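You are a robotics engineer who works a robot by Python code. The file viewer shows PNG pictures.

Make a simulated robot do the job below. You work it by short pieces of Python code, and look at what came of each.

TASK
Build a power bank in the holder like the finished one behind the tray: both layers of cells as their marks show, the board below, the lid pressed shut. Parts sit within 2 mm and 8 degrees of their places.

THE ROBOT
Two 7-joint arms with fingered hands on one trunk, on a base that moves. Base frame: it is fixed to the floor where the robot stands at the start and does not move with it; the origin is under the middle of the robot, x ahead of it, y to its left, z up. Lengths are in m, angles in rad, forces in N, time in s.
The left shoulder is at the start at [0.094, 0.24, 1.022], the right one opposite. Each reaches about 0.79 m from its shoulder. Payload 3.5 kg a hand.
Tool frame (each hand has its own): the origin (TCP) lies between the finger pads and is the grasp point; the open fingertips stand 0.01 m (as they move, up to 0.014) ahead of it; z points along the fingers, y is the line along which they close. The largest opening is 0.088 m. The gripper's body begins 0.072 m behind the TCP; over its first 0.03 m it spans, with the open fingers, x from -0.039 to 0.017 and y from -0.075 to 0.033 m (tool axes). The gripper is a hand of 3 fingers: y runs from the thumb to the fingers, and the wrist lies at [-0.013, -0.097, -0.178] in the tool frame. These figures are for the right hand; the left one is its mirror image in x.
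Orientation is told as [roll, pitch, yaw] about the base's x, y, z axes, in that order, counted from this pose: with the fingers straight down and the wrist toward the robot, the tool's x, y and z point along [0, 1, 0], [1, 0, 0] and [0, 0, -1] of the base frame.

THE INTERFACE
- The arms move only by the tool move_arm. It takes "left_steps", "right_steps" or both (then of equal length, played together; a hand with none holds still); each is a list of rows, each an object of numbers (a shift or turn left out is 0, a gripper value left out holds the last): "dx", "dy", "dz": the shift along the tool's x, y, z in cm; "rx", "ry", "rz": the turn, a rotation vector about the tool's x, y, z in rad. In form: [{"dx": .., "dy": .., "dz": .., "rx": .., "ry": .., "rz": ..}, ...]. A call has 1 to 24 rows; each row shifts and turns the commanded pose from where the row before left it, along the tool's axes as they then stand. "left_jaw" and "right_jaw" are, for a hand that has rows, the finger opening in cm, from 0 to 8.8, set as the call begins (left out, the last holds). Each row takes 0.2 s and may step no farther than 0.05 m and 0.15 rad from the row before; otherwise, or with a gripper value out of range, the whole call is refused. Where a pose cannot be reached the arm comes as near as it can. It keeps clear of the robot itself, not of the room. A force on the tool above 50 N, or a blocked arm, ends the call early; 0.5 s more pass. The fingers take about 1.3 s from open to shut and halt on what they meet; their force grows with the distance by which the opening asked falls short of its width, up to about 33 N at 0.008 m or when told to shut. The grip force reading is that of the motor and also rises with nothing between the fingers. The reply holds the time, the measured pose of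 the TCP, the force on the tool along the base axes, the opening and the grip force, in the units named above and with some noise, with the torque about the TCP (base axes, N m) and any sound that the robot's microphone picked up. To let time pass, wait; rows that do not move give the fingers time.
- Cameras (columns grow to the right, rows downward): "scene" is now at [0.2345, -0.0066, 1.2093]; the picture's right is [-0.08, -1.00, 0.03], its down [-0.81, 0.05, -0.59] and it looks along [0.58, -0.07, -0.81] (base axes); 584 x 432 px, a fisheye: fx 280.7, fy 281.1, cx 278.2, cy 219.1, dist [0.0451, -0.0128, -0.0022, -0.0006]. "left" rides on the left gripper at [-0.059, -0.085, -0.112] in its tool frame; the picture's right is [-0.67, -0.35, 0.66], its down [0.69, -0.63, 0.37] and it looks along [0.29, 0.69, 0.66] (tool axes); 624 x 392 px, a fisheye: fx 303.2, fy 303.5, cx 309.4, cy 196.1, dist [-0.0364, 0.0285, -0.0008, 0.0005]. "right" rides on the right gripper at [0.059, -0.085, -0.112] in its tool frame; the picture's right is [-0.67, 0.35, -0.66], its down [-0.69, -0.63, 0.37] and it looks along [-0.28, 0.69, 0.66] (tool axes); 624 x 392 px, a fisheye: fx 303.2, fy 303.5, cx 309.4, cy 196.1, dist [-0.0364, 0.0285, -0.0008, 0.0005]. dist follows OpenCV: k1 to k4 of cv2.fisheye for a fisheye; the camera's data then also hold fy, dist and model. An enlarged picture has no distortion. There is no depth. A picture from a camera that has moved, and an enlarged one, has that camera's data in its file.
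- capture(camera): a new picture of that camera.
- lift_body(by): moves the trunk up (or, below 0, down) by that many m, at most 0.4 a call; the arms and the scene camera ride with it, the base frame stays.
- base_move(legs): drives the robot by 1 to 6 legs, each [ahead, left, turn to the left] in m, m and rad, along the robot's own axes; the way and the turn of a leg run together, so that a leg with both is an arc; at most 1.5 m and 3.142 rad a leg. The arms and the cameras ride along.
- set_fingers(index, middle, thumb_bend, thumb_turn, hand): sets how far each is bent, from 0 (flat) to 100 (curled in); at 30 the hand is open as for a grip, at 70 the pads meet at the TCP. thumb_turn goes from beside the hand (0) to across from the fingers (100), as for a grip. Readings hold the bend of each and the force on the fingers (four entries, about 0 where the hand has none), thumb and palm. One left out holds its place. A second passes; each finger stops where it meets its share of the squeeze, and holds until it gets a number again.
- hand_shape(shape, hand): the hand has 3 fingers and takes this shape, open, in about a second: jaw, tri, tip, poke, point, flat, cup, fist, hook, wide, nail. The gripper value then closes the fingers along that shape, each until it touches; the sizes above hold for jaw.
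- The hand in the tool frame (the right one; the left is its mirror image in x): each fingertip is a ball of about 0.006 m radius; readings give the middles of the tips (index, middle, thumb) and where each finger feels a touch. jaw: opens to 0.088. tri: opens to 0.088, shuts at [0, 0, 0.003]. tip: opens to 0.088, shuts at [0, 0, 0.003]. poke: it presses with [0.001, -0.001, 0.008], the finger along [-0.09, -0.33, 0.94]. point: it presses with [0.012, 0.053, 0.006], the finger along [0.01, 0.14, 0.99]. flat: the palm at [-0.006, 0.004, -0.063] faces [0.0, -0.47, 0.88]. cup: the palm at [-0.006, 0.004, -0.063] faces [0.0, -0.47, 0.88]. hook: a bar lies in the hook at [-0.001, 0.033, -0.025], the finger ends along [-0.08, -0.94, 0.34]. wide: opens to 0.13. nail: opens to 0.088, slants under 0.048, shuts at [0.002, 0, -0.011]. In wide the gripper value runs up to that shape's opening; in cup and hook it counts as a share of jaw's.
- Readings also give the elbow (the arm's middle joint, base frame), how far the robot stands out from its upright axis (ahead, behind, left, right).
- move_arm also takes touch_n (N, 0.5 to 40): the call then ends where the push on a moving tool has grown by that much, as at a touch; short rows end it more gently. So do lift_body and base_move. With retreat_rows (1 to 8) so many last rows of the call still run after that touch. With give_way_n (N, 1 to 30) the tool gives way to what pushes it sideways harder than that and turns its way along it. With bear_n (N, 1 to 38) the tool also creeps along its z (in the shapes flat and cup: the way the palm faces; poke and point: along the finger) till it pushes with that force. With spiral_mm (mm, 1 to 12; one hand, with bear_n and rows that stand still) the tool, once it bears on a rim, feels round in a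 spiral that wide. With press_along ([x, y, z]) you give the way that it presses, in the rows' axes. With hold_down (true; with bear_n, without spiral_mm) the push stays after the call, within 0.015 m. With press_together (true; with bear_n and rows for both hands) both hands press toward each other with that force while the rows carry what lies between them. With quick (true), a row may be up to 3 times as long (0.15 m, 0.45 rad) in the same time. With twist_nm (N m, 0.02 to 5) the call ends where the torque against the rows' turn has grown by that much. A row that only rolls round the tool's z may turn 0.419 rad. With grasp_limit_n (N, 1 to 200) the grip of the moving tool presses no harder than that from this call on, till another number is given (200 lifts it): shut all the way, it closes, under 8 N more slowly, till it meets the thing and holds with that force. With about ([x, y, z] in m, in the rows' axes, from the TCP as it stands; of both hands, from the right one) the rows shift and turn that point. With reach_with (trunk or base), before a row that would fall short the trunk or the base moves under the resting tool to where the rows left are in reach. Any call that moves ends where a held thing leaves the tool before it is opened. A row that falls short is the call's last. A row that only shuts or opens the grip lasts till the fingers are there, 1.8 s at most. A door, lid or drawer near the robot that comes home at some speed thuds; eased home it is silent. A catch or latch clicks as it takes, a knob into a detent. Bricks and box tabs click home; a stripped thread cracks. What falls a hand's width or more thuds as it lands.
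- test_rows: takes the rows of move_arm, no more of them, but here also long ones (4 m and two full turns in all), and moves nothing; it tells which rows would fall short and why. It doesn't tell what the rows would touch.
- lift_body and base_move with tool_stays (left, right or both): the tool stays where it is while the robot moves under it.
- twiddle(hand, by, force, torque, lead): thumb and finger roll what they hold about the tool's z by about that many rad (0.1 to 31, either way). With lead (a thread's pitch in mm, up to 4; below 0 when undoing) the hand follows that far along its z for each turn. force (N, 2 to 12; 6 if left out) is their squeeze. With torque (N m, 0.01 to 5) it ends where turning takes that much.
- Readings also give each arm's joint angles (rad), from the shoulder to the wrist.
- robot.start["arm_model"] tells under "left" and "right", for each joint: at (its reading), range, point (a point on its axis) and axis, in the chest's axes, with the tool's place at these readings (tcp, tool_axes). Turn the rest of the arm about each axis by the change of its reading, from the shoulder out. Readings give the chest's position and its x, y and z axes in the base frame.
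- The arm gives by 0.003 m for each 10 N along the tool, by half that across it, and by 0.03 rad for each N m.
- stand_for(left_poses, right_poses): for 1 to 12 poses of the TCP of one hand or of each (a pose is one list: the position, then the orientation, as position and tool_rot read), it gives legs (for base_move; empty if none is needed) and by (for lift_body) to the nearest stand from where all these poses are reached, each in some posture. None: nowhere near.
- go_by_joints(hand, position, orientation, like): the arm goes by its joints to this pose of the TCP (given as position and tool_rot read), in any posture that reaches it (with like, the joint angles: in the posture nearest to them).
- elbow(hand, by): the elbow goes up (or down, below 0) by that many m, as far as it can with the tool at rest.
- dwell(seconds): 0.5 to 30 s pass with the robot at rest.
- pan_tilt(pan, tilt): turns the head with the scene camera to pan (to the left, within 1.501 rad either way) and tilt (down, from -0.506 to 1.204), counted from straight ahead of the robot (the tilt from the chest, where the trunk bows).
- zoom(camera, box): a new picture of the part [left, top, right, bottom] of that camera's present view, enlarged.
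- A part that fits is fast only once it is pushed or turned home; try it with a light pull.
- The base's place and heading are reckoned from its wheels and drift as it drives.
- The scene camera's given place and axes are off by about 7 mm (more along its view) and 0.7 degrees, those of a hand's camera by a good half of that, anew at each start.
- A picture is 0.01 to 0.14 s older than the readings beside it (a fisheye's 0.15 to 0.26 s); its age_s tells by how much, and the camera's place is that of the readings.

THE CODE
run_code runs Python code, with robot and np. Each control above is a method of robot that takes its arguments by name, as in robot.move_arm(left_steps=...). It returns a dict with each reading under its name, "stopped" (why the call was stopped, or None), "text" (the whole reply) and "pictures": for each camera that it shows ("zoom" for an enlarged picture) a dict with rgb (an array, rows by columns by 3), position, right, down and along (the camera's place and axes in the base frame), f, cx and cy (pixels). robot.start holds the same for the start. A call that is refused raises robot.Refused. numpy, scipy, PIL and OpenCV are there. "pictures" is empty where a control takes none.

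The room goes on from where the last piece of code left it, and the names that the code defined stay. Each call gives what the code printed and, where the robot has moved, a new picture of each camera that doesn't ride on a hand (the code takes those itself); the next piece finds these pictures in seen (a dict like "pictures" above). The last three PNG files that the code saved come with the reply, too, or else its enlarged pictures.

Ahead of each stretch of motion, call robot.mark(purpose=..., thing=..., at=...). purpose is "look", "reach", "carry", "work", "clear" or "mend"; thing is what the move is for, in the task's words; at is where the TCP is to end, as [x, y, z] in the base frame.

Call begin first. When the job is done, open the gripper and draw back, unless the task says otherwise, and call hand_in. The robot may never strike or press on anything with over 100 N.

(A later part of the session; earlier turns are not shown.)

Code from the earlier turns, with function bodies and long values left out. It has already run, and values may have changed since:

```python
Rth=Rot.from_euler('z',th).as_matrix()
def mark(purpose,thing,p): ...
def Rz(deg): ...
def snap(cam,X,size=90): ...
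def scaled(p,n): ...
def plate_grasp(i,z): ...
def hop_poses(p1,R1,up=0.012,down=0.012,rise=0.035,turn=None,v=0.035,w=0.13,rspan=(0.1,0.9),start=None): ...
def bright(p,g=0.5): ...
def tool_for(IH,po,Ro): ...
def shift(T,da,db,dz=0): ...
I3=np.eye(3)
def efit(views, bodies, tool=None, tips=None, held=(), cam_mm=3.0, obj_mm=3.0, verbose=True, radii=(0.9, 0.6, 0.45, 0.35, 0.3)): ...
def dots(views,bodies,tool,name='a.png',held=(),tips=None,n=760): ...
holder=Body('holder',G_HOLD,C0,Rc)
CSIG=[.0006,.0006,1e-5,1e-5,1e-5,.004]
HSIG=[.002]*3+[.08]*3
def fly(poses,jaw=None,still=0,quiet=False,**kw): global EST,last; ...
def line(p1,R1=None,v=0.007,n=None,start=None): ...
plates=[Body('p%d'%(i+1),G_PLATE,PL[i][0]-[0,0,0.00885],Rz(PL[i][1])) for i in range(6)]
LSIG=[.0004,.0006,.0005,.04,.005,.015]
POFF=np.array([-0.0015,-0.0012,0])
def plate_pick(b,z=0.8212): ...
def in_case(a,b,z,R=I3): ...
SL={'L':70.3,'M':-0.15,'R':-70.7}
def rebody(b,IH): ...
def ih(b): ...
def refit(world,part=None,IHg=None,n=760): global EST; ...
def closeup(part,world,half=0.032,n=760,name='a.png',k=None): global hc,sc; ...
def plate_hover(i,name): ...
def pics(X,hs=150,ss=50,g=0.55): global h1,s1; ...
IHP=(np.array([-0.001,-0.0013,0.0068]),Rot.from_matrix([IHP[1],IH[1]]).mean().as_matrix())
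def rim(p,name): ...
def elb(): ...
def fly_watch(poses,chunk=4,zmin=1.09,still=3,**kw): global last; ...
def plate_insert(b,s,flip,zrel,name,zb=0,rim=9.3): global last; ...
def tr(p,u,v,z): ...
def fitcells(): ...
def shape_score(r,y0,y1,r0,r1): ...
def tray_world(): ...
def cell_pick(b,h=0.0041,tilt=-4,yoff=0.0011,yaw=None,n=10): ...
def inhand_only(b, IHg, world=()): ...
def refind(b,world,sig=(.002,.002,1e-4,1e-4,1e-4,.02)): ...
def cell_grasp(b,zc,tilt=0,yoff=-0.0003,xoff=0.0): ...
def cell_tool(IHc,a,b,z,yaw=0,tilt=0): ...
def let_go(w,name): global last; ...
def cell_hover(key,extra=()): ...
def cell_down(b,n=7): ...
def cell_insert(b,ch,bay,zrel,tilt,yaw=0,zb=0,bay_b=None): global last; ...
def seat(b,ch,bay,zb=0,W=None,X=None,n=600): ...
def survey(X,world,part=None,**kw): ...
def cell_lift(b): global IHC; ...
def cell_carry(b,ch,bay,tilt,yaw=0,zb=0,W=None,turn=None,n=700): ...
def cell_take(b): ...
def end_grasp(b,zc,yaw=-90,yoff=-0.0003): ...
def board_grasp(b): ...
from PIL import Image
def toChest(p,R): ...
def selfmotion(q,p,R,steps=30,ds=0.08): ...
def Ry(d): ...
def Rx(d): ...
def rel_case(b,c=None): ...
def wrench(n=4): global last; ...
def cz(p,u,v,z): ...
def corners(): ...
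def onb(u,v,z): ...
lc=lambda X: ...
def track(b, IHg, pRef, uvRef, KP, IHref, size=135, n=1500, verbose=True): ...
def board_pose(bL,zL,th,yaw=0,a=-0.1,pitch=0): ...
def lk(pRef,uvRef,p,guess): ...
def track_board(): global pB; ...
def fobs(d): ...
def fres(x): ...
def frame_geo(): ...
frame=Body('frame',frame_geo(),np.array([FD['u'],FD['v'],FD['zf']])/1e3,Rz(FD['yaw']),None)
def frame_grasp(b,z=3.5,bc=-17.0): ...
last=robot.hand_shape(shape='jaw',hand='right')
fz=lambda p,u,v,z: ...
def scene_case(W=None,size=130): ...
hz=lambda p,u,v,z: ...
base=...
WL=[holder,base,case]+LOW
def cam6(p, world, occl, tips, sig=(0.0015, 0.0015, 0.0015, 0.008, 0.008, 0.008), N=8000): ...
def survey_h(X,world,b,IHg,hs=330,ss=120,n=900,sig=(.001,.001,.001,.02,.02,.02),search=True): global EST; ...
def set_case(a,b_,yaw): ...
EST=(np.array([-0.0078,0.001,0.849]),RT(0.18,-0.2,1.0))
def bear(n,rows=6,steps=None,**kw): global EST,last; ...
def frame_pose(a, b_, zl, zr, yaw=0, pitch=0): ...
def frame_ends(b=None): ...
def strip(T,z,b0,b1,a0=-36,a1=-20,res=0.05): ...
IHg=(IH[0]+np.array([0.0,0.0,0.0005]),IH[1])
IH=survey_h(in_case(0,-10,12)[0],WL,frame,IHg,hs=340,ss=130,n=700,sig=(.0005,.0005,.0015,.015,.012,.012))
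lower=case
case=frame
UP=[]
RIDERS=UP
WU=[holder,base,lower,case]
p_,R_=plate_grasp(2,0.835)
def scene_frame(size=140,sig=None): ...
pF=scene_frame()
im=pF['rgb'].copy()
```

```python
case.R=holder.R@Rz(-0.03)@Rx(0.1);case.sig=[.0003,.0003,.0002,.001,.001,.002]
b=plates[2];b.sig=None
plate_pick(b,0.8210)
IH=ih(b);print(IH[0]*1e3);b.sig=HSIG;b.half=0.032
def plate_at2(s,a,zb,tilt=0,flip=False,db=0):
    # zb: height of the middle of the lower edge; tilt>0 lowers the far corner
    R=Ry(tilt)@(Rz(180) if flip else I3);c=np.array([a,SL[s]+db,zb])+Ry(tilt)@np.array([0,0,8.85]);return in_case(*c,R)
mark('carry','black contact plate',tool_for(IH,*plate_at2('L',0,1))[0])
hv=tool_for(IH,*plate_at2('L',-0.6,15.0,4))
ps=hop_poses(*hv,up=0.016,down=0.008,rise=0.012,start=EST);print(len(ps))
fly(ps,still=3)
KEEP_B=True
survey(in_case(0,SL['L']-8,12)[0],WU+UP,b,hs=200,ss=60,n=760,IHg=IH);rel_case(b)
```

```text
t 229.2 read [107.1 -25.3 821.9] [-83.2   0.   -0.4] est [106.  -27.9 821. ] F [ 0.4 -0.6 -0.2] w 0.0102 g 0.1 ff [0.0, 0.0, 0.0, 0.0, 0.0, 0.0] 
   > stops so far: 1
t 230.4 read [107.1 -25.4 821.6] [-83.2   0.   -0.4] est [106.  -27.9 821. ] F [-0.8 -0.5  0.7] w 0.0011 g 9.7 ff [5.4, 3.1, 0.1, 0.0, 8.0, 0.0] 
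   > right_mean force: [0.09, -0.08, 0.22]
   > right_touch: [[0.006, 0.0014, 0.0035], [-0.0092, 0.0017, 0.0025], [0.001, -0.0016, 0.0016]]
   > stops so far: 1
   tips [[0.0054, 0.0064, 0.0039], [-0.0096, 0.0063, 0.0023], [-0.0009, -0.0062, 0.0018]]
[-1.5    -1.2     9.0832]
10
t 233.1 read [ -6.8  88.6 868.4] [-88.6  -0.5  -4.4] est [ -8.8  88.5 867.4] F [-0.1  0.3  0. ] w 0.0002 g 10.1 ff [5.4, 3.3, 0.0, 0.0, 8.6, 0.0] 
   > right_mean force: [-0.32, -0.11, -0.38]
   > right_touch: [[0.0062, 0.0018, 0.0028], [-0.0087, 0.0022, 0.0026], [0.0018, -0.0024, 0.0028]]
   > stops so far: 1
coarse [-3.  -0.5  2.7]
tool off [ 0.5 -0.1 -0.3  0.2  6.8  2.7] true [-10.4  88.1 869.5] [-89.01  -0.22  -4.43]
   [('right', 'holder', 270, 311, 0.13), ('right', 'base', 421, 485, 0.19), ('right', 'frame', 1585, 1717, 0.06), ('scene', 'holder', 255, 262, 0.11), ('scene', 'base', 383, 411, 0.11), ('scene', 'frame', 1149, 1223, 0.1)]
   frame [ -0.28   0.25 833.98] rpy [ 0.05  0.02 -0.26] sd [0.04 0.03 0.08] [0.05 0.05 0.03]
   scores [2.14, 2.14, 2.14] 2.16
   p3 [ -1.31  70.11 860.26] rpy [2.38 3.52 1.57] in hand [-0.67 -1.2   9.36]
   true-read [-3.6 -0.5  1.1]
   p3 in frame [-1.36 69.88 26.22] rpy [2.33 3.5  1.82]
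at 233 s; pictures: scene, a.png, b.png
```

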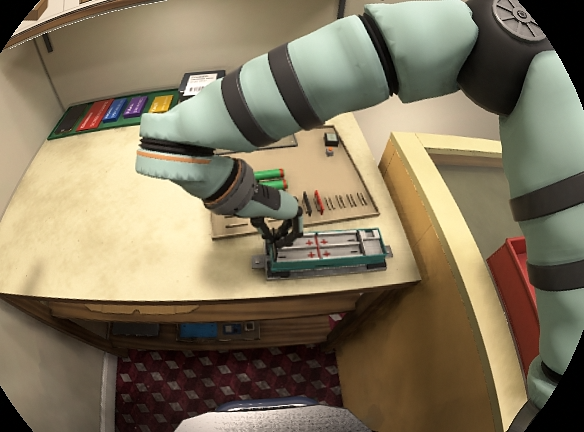

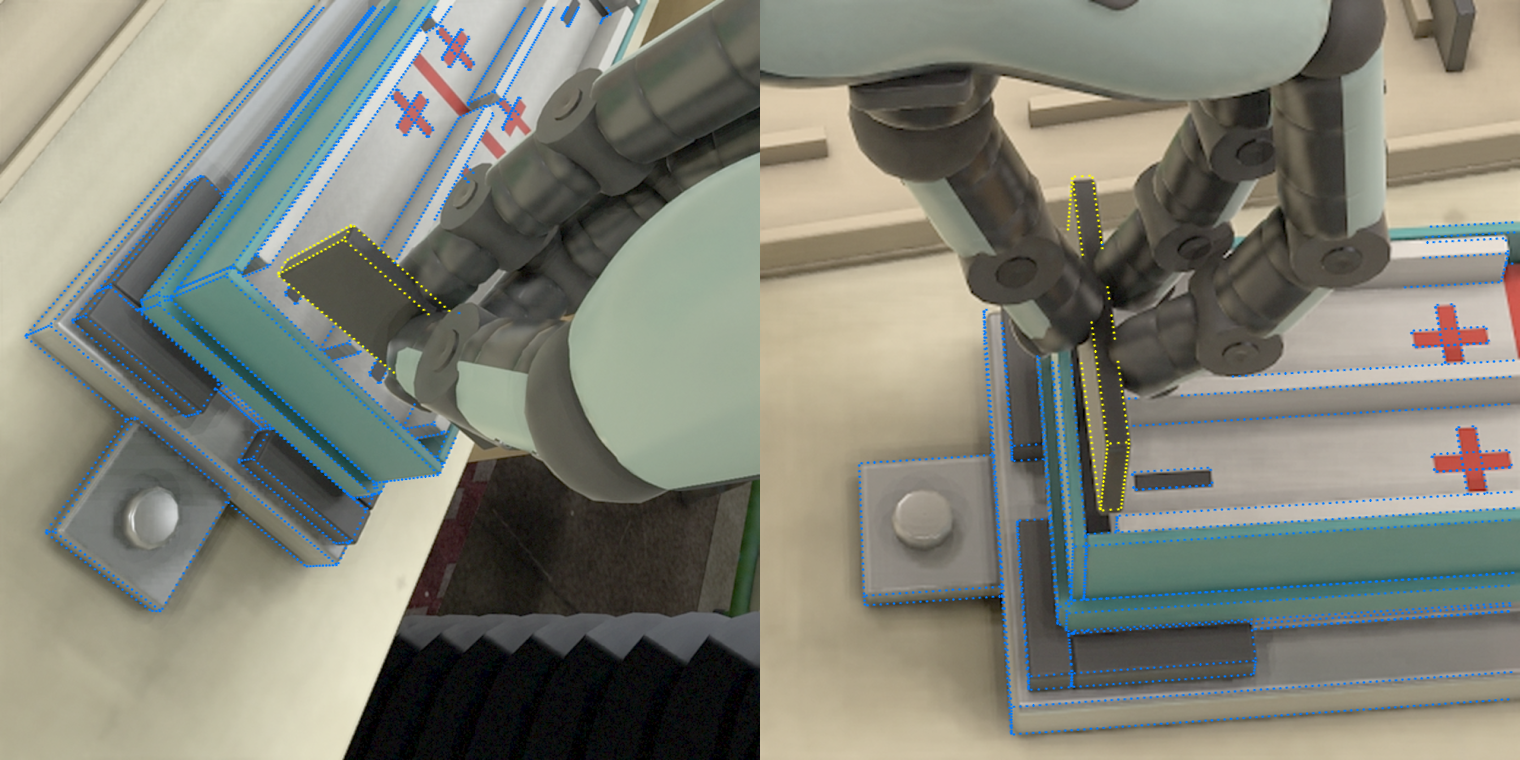

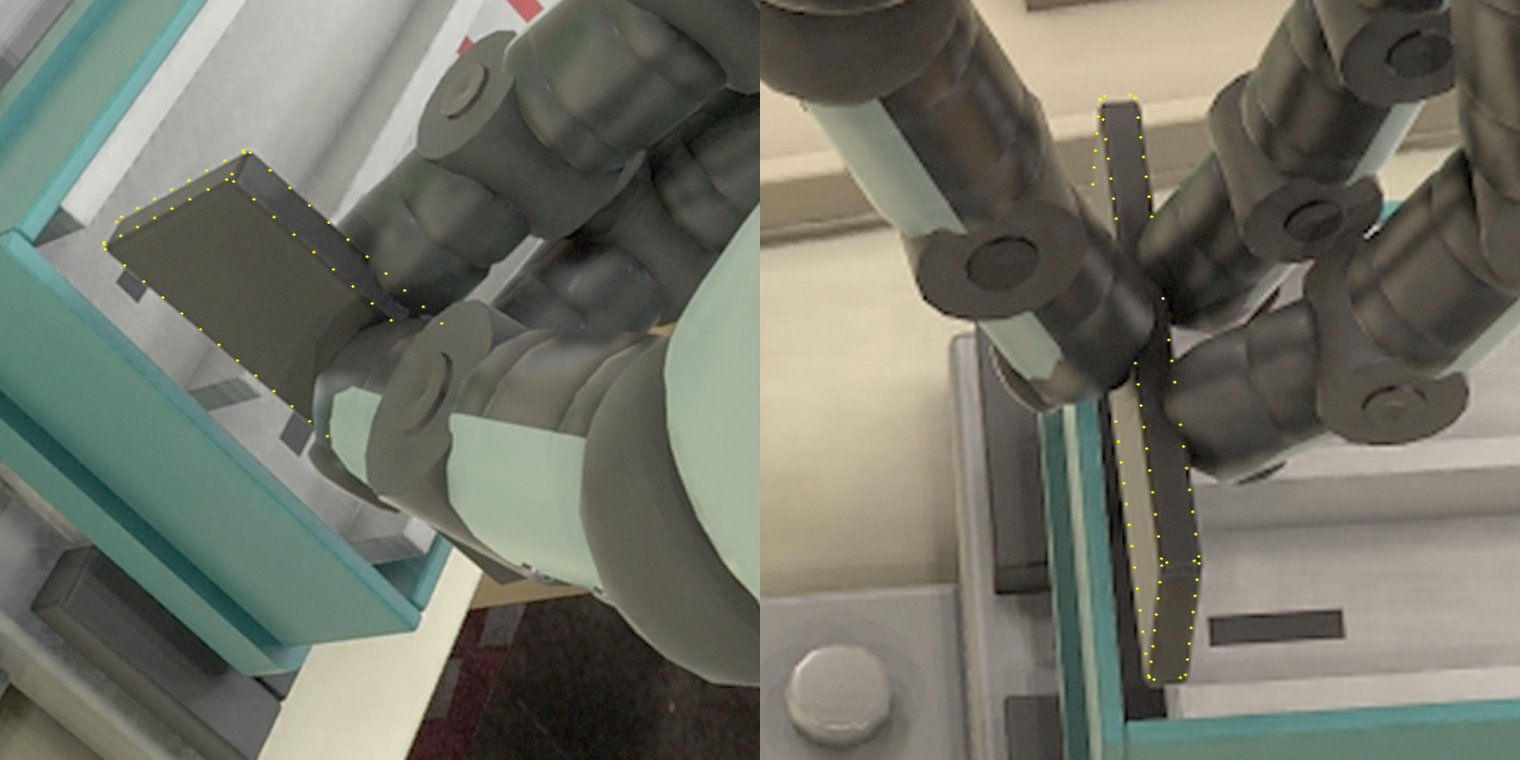

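```python
def plate_corners(b):
    out=[]
    for k in((23.55,0,-8.85),(-23.55,0,-8.85)): out.append((case.R.T@(b.p+b.R@np.array(k)/1e3-case.p)*1e3).round(2))
    out.sort(key=lambda t:-t[0]);print('   far corner',out[0],'near corner',out[1])
SL={'L':70.37,'M':-0.15,'R':-70.7}
IH=ih(b);case.sig=[.0002,.0002,.0002,.0005,.0005,.001]
t=tool_for(IH,*plate_at2('L',-0.6,12.0,4))
fly(line(*t,n=3),still=3,touch_n=2.5)
KEEP_B=False
survey(in_case(0,SL['L']-8,12)[0],WU+UP,b,hs=200,ss=60,n=760,IHg=IH);rel_case(b);plate_corners(b)
```

```text
t 234.5 read [ -7.   90.8 863.7] [-90.5  -2.5  -4.8] est [ -9.   88.9 864.2] F [ 0.3  0.6 -1. ] w 0.0002 g 9.9 ff [5.4, 3.1, 0.0, 0.1, 8.6, 0.0] 
   > right_mean force: [-0.33, 0.2, -0.16]
   > right_touch: [[0.0062, 0.0025, 0.0027], [-0.0081, 0.0022, 0.0034], [0.0002, -0.0015, 0.0028]]
   > stops so far: 1
coarse [-0.6 -0.1 -0.2]
tool off [ 0.3 -0.   0.1  2.8  2.1 -1.6] true [ -9.2  89.7 863.8] [-90.75  -2.39  -5.  ]
   [('right', 'holder', 271, 310, 0.18), ('right', 'base', 418, 491, 0.19), ('right', 'frame', 1535, 1673, 0.1), ('scene', 'holder', 246, 251, 0.09), ('scene', 'base', 371, 398, 0.09), ('scene', 'frame', 1156, 1233, 0.1)]
   frame [ -0.24   0.26 833.73] rpy [ 0.03  0.04 -0.28] sd [0.04 0.03 0.07] [0.03 0.03 0.03]
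   scores [2.16, 2.16, 2.16] 2.16
   p3 [ -0.31  71.45 854.28] rpy [ 0.77  3.61 -0.34] in hand [-0.8  -1.24  9.54]
   true-read [-2.3 -1.1  0.1]
   p3 in frame [-0.43 71.2  20.51] rpy [ 0.74  3.57 -0.06]
   far corner [22.52 71.29 10.22] near corner [-24.49  71.34  13.15]
at 235 s; pictures: scene, a.png
```

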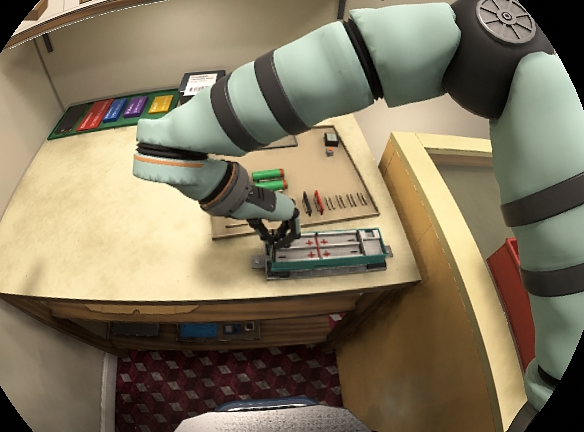

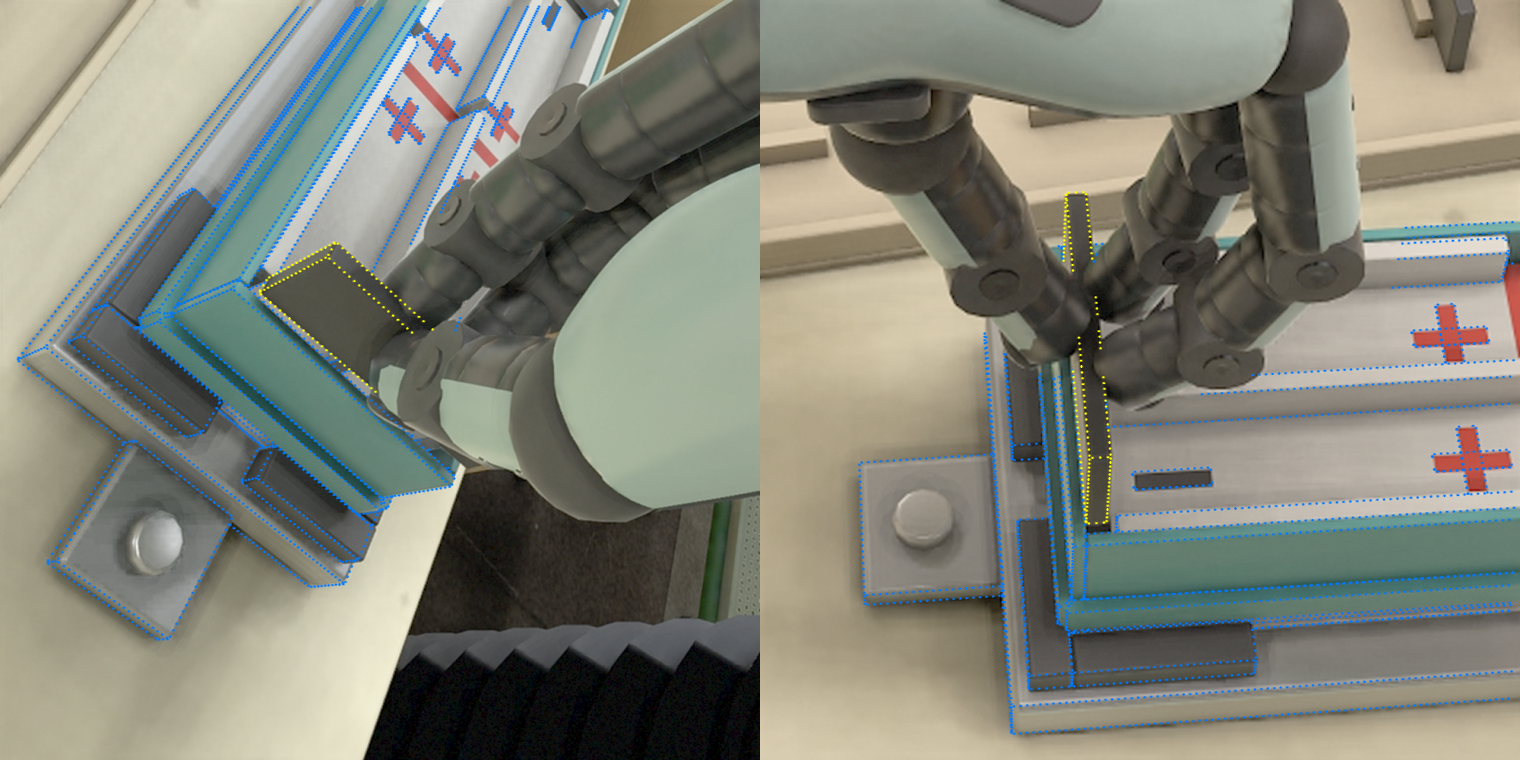

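```python
def plate_in(b,s,flip=False,zrel=2.0):
    IHp=ih(b)
    way=[(-0.5,11.6,4),(-0.5,10.6,4),(-0.4,9.2,4),(0.2,8.6,4),(0.35,7.6,3.7),(0.35,5.8,3),(0.25,3.8,2),(0.15,zrel+0.4,1.2),(0.15,zrel,1.0)]
    fly([tool_for(IHp,*plate_at2(s,a,z,tl,flip)) for a,z,tl in way],touch_n=2.5,still=2)
    survey(in_case(0,SL[s]*0.9,12)[0],WU+UP,b,hs=200,ss=60,n=760,IHg=IHp);rel_case(b);plate_corners(b)
plate_in(b,'L')
```

```text
t 236.9 read [ -6.   90.6 854.9] [-90.7  -3.4  -2.5] est [ -8.9  89.  854.2] F [ 0.7 -0.1 -0.9] w 0.0002 g 9.5 ff [5.4, 3.1, 0.0, 0.1, 8.5, 0.1] 
   > right_mean force: [-0.13, 0.26, 0.32]
   > right_touch: [[0.0065, 0.0016, 0.0032], [-0.0087, 0.0025, 0.0027], [0.0004, -0.0027, 0.0033]]
   > stops so far: 1
coarse [-0.4 -0.1 -0. ]
tool off [ 0.5  0.1  0.1 -2.3  7.4 -3. ] true [ -8.4  89.5 854.6] [-90.94  -3.21  -2.84]
   [('right', 'holder', 265, 311, 0.14), ('right', 'base', 395, 484, 0.15), ('right', 'frame', 1305, 1410, 0.09), ('scene', 'holder', 228, 241, 0.11), ('scene', 'base', 357, 385, 0.11), ('scene', 'frame', 1135, 1212, 0.1)]
   frame [ -0.23   0.29 833.63] rpy [ 0.01  0.06 -0.3 ] sd [0.04 0.03 0.06] [0.03 0.03 0.03]
   scores [2.11, 2.11, 2.11] 2.12
   p3 [  0.95  70.98 845.05] rpy [-0.23  2.17 -0.58] in hand [-0.73 -1.13  9.51]
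   true-read [-2.4 -1.1 -0.3]
   p3 in frame [ 0.79 70.7  11.4 ] rpy [-0.24  2.11 -0.28]
   far corner [24.   70.55  1.69] near corner [-23.07  70.78   3.43]
at 237 s; pictures: scene, a.png
```

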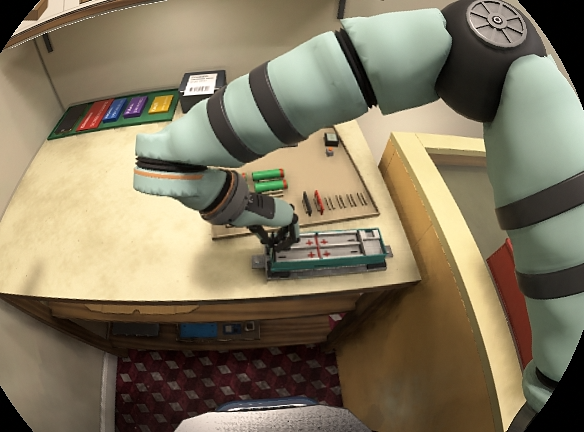

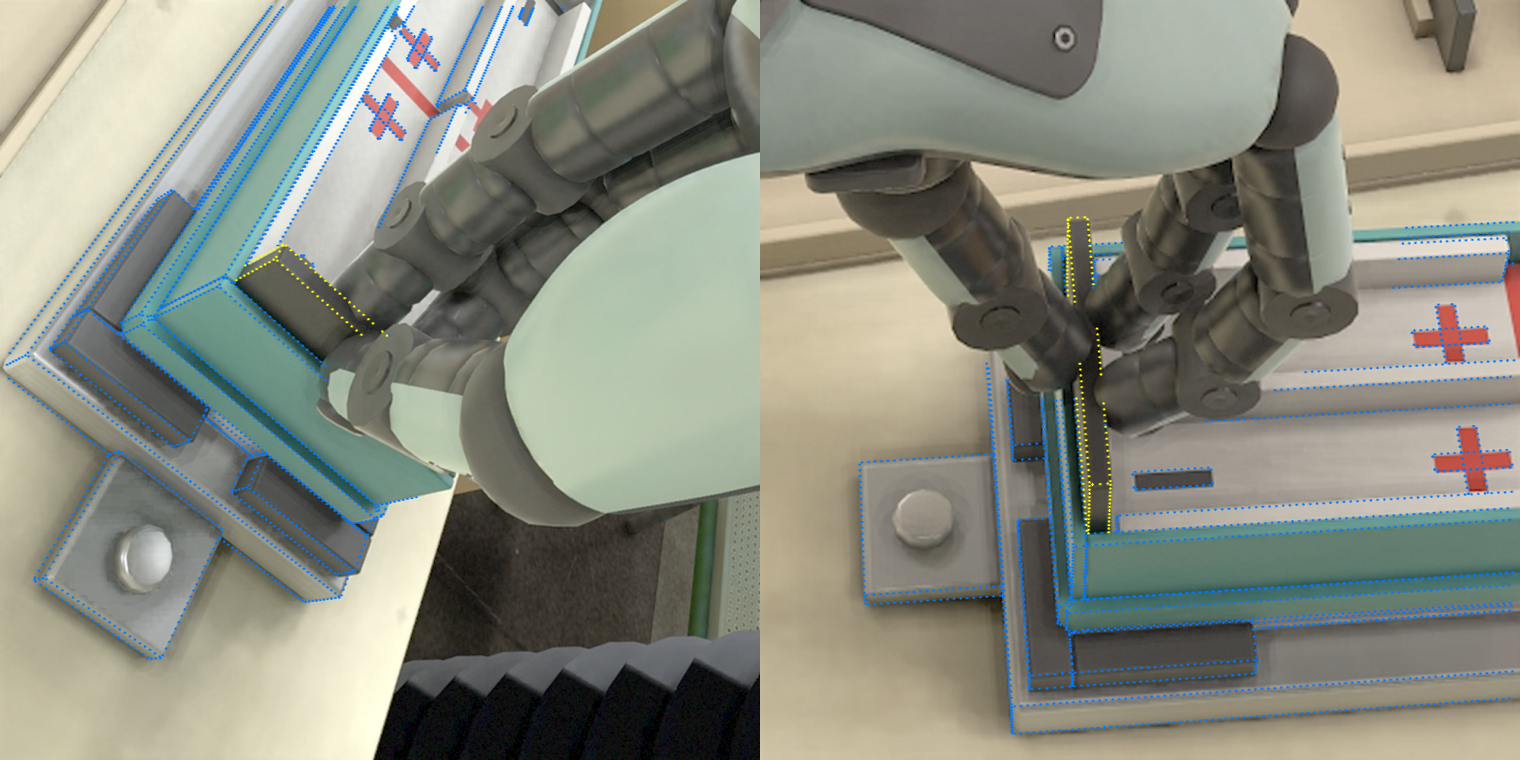

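```python
def plate_release(b,s,name,flip=False):
    let_go(0.9,name)
    b.p,b.R=in_case(0.2,SL[s],8.85,Rz(180) if flip else I3);b.sig=LSIG;b.use=True
    survey(in_case(0,SL[s]*0.9,12)[0],WU+UP+[b],None,hs=200,ss=60,n=600);rel_case(b)
    b.sig=None;b.use=False;UP.append(b)
plate_release(b,'L','black contact plate')
assert abs((case.R.T@(b.p-case.p))[2]-0.00885)<0.0008
plate_hover(1,'red contact plate')
survey(plates[1].p,plates[:2],None,hs=150,ss=50,n=700)
```

```text
t 238.1 read [ -6.   90.6 854.9] [-90.7  -3.4  -2.5] est [ -8.4  89.5 854.6] F [-0.5 -0.6 -1. ] w 0.0073 g 0.1 ff [0.0, 0.0, 0.0, 0.1, 0.1, 0.0] 
   > right_mean force: [0.14, -0.23, -0.12]
   > stops so far: 1
coarse [-0.3 -0.1 -0.1]
tool off [ 0.2  0.   0.  -0.9  1.5 -0.3] true [ -8.4  89.5 854.6] [-90.95  -3.27  -2.93]
   [('right', 'holder', 266, 311, 0.14), ('right', 'base', 398, 486, 0.15), ('right', 'frame', 1292, 1430, 0.1), ('right', 'p3', 59, 75, 0.05), ('scene', 'holder', 221, 231, 0.11), ('scene', 'base', 345, 372, 0.11), ('scene', 'frame', 1219, 1308, 0.11), ('scene', 'p3', 163, 180, 0.07)]
   frame [ -0.23   0.28 833.6 ] rpy [-0.    0.08 -0.33] sd [0.04 0.03 0.06] [0.03 0.03 0.03]
   p3 [  0.67  70.76 842.59] rpy [0.25 0.1  0.16] sd [0.12 0.05 0.15] [0.23 0.26 0.12]
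   true-read [-2.4 -1.1 -0.3]
   p3 in frame [ 0.48 70.48  8.99] rpy [0.25 0.02 0.48]
t 240.7 read [106.   -2.5 836. ] [-82.7  -0.2   0.5] est [103.3  -4.8 835. ] F [-0.5  0.5  0.1] w 0.0075 g 0.0 ff [0.0, 0.0, 0.0, 0.0, 0.0, 0.1] 
   > right_mean force: [0.15, 0.09, -0.09]
   > stops so far: 1
coarse [ 3.1  0.  -0.7]
tool off [-0.4 -0.2 -0.5 -4.1 -5.  -2.8] true [106.3  -4.4 834.2] [-83.48  -0.27   0.26]
   [('right', 'p1', 176, 201, 0.07), ('right', 'p2', 87, 103, 0.06), ('scene', 'p1', 185, 201, 0.15), ('scene', 'p2', 144, 154, 0.06)]
   p2 [110.65 -24.52 812.18] rpy [-0.35  0.04  6.11] sd [0.11 0.06 0.01] [0.29 0.   0.15]
   true-read [ 0.3 -1.9 -1.8]
at 241 s; pictures: scene, a.png
```

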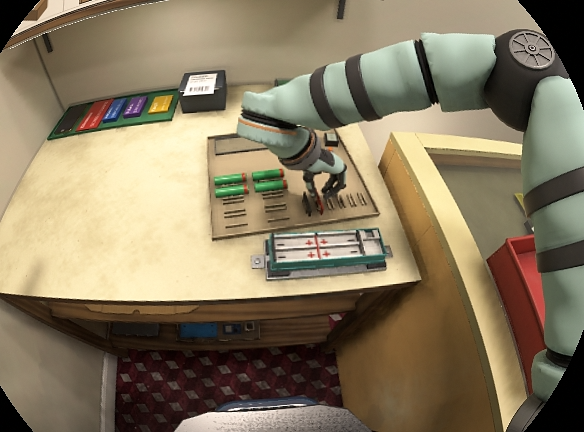

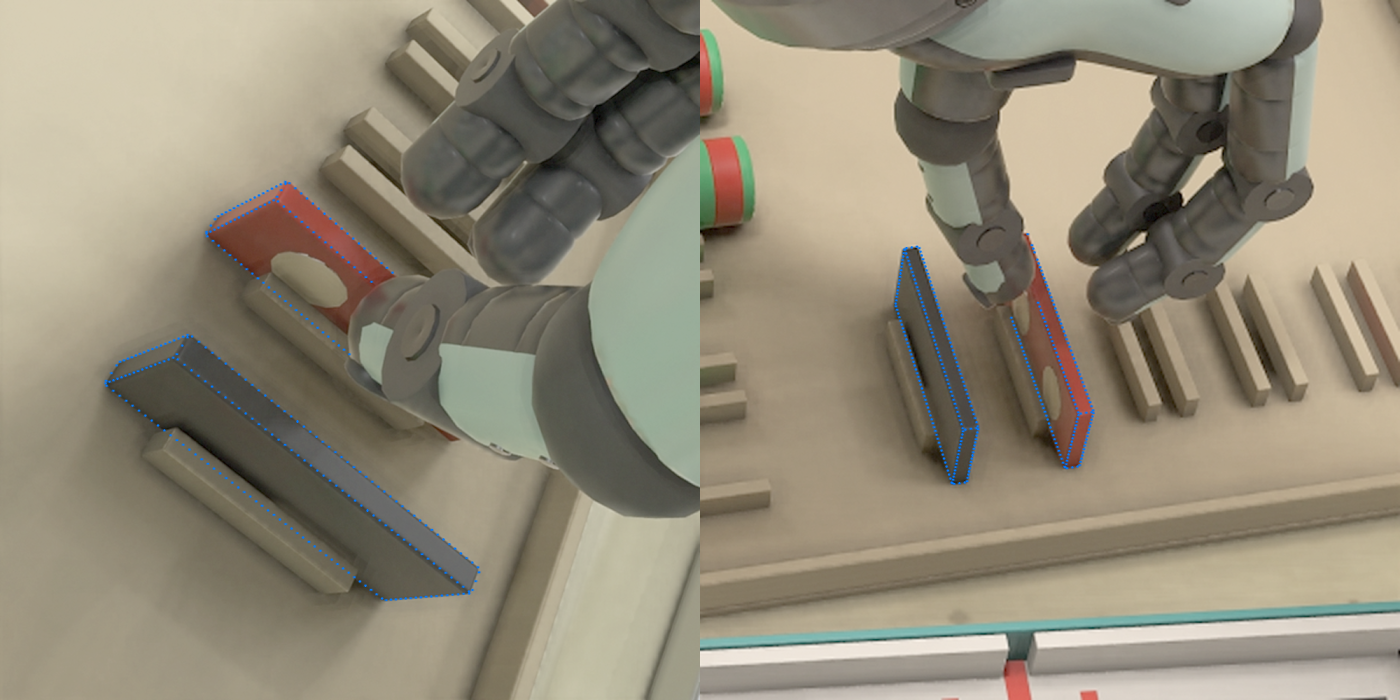

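```python
IHP2=(IH[0].copy(),IH[1].copy())
b=plates[1];b.sig=None
plate_pick(b,0.8210)
IH=(np.array([-0.0009,-0.0012,0.0092]),IHP2[1]);b.sig=HSIG;b.half=0.032
mark('carry','red contact plate',tool_for(IH,*plate_at2('M',0,1))[0])
hv=tool_for(IH,*plate_at2('M',0.5,14.5,4))
fly(hop_poses(*hv,up=0.016,down=0.008,rise=0.012,start=EST),still=3)
survey(in_case(0,SL['M'],12)[0],WU+UP,b,hs=200,ss=60,n=760,IHg=IH);rel_case(b);plate_corners(b)
```

```text
t 241.8 read [103.5  -3.7 822.3] [-82.3   0.2   0.5] est [103.2  -4.8 821. ] F [ 0.3 -0.4 -1.3] w 0.0075 g 0.1 ff [0.0, 0.1, 0.0, 0.1, 0.0, 0.1] 
   > stops so far: 1
t 242.7 read [103.7  -3.9 822.2] [-82.2   0.2   0.5] est [103.2  -4.8 821. ] F [0.  0.  0.3] w 0.0002 g 9.8 ff [5.7, 3.4, 0.0, 0.0, 9.2, 0.1] 
   > right_mean force: [0.18, -0.14, 0.55]
   > right_touch: [[0.0047, 0.002, 0.0031], [-0.0087, 0.0019, 0.0032], [0.0, -0.002, 0.0027]]
   > stops so far: 1
   tips [[0.005, 0.0058, 0.0031], [-0.009, 0.0062, 0.0028], [0.0001, -0.0061, 0.002]]
t 245.1 read [ -7.1  21.3 865.8] [-90.1  -2.5  -4.4] est [ -6.9  18.4 866.1] F [ 0.7  0.5 -0.6] w 0.0003 g 9.9 ff [5.8, 3.4, 0.0, 0.0, 9.4, 0.0] 
   > right_mean force: [0.07, 0.04, 0.2]
   > right_touch: [[0.0051, 0.0014, 0.0027], [-0.0086, 0.0016, 0.003], [0.0, -0.0008, 0.0026]]
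   > stops so far: 1
coarse [-1.3 -0.9  0.9]
tool off [-0.4 -0.2 -0.2  0.5 -4.5  6.6] true [ -9.2  18.1 866.1] [-90.37  -2.57  -4.67]
   [('right', 'base', 209, 213, 0.11), ('right', 'frame', 2014, 2132, 0.1), ('scene', 'holder', 43, 44, 0.09), ('scene', 'base', 238, 238, 0.07), ('scene', 'frame', 1500, 1637, 0.11)]
   frame [ -0.25   0.31 833.94] rpy [ 0.01  0.1  -0.28] sd [0.03 0.1  0.08] [0.03 0.03 0.03]
   scores [2.17, 2.17, 2.17] 2.17
   p2 [ -1.01   0.06 858.32] rpy [ 0.76  3.96 -2.83] in hand [-0.63 -1.4   7.85]
   true-read [-2.1 -3.2  0.3]
   p2 in frame [-0.79 -0.25 24.38] rpy [ 0.76  3.87 -2.55]
   far corner [22.09 -1.15 13.96] near corner [-24.86   0.94  17.14]
at 245 s; pictures: scene, a.png
```

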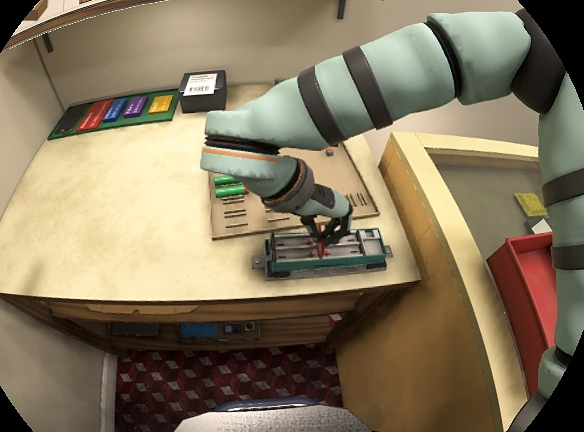

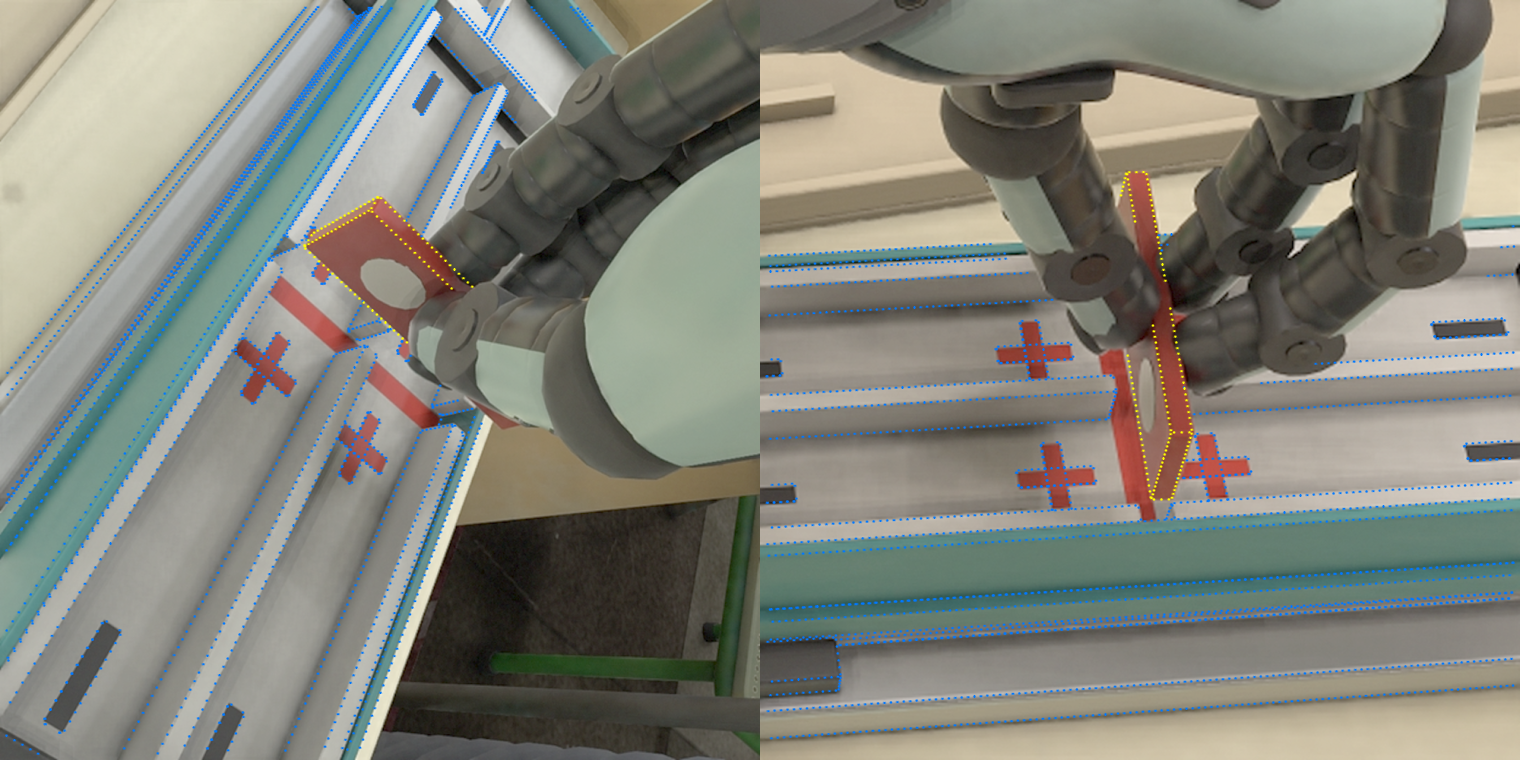

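```python
IH=ih(b)
t=tool_for(IH,*plate_at2('M',-0.6,12.0,4))
fly(line(*t,n=3),still=3,touch_n=2.5)
survey(in_case(0,SL['M'],12)[0],WU+UP,b,hs=200,ss=60,n=600,IHg=IH);rel_case(b);plate_corners(b)
```

```text
t 246.5 read [ -7.1  18.1 863.7] [-87.4  -3.2  -4.6] est [ -8.4  18.4 862.6] F [-0.2  0.5  0.3] w 0.0003 g 9.8 ff [5.8, 3.4, 0.1, 0.1, 9.3, 0.1] 
   > right_mean force: [-0.15, -0.19, 0.26]
   > right_touch: [[0.0048, 0.0025, 0.0031], [-0.0088, 0.0019, 0.0037], [0.0001, -0.0006, 0.0021]]
   > stops so far: 1
coarse [-0.2  0.   0.7]
tool off [-0.1 -0.1 -0.   2.6 -0.3  1.6] true [ -8.9  17.  863.6] [-87.67  -3.18  -4.81]
   [('right', 'base', 203, 208, 0.09), ('right', 'frame', 1893, 2029, 0.08), ('scene', 'holder', 43, 44, 0.09), ('scene', 'base', 238, 238, 0.07), ('scene', 'frame', 1481, 1618, 0.11)]
   frame [ -0.34   0.34 834.15] rpy [ 0.01  0.11 -0.24] sd [0.03 0.1  0.08] [0.03 0.03 0.03]
   scores [2.21, 2.21, 2.21] 2.21
   p2 [ -0.81  -1.35 855.77] rpy [-0.1   4.04 -0.16] in hand [-0.71 -1.28  7.89]
   true-read [-1.7 -1.1 -0.1]
   p2 in frame [-0.51 -1.68 21.62] rpy [-0.12  3.93  0.08]
   far corner [22.38 -1.67 11.18] near corner [-24.61  -1.73  14.41]
at 247 s; pictures: scene, a.png
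```

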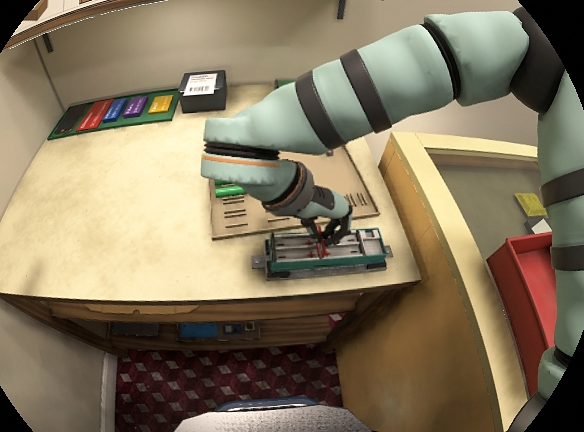

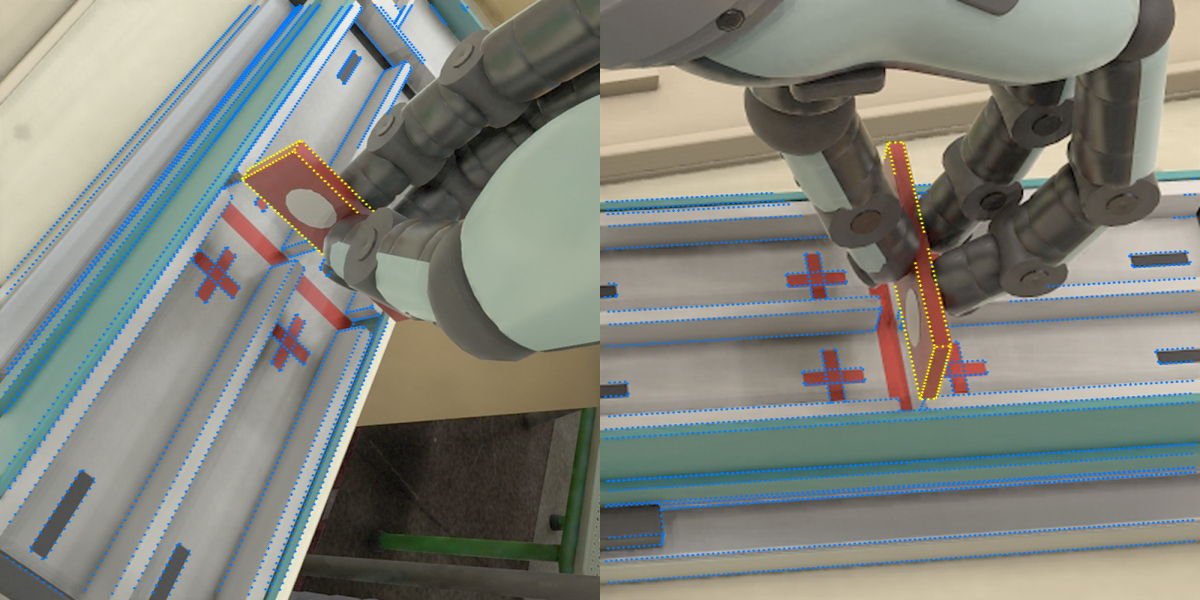

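```python
def plate_in(b,s,flip=False,zrel=2.0):
    IHp=ih(b)
    way=[(-0.5,12.2,4),(-0.5,11.6,4),(-0.5,10.6,4),(-0.4,9.2,4),(0.1,8.6,4),(0.25,7.6,3.7),(0.25,6.0,3),(0.15,(6+zrel)/2,2),(0.05,zrel+0.3,1.2),(0.05,zrel,1.0)]
    fly([tool_for(IHp,*plate_at2(s,a,z,tl,flip)) for a,z,tl in way],touch_n=2.5,still=2)
    survey(in_case(0,SL[s]*0.9,12)[0],WU+UP,b,hs=200,ss=60,n=700,IHg=IHp);rel_case(b);plate_corners(b)
plate_in(b,'M',zrel=3.2)
```

```text
t 249.1 read [ -6.3  20.  854.1] [-87.7  -3.3  -2. ] est [ -8.6  18.5 854.1] F [ 0.4 -0.4 -0.3] w 0.0003 g 9.8 ff [6.0, 3.3, 0.0, 0.1, 9.4, 0.0] 
   > right_mean force: [0.11, 0.75, 0.32]
   > right_touch: [[0.0053, 0.0021, 0.0024], [-0.0094, 0.0023, 0.0031], [-0.0004, -0.0012, 0.0017]]
   > stops so far: 1
coarse [-1.  -0.1 -0.5]
tool off [ 0.1 -0.   0.  -0.3  4.5  0.4] true [ -9.2  18.2 853.6] [-87.88  -3.15  -2.13]
   [('right', 'base', 196, 198, 0.1), ('right', 'frame', 1648, 1727, 0.07), ('scene', 'holder', 41, 44, 0.11), ('scene', 'base', 237, 238, 0.09), ('scene', 'frame', 1348, 1482, 0.1)]
   frame [ -0.41   0.35 834.26] rpy [ 0.02  0.12 -0.23] sd [0.03 0.11 0.09] [0.03 0.03 0.03]
   scores [2.07, 2.07, 2.07] 2.06
   p2 [ -0.44   0.02 845.82] rpy [-0.28  0.73 -0.09] in hand [-0.35 -1.37  7.74]
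   true-read [-2.9 -1.8 -0.5]
   p2 in frame [-0.06 -0.32 11.56] rpy [-0.3   0.61  0.14]
   far corner [23.4  -0.31  2.45] near corner [-23.7   -0.42   2.96]
at 249 s; pictures: scene, a.png
```

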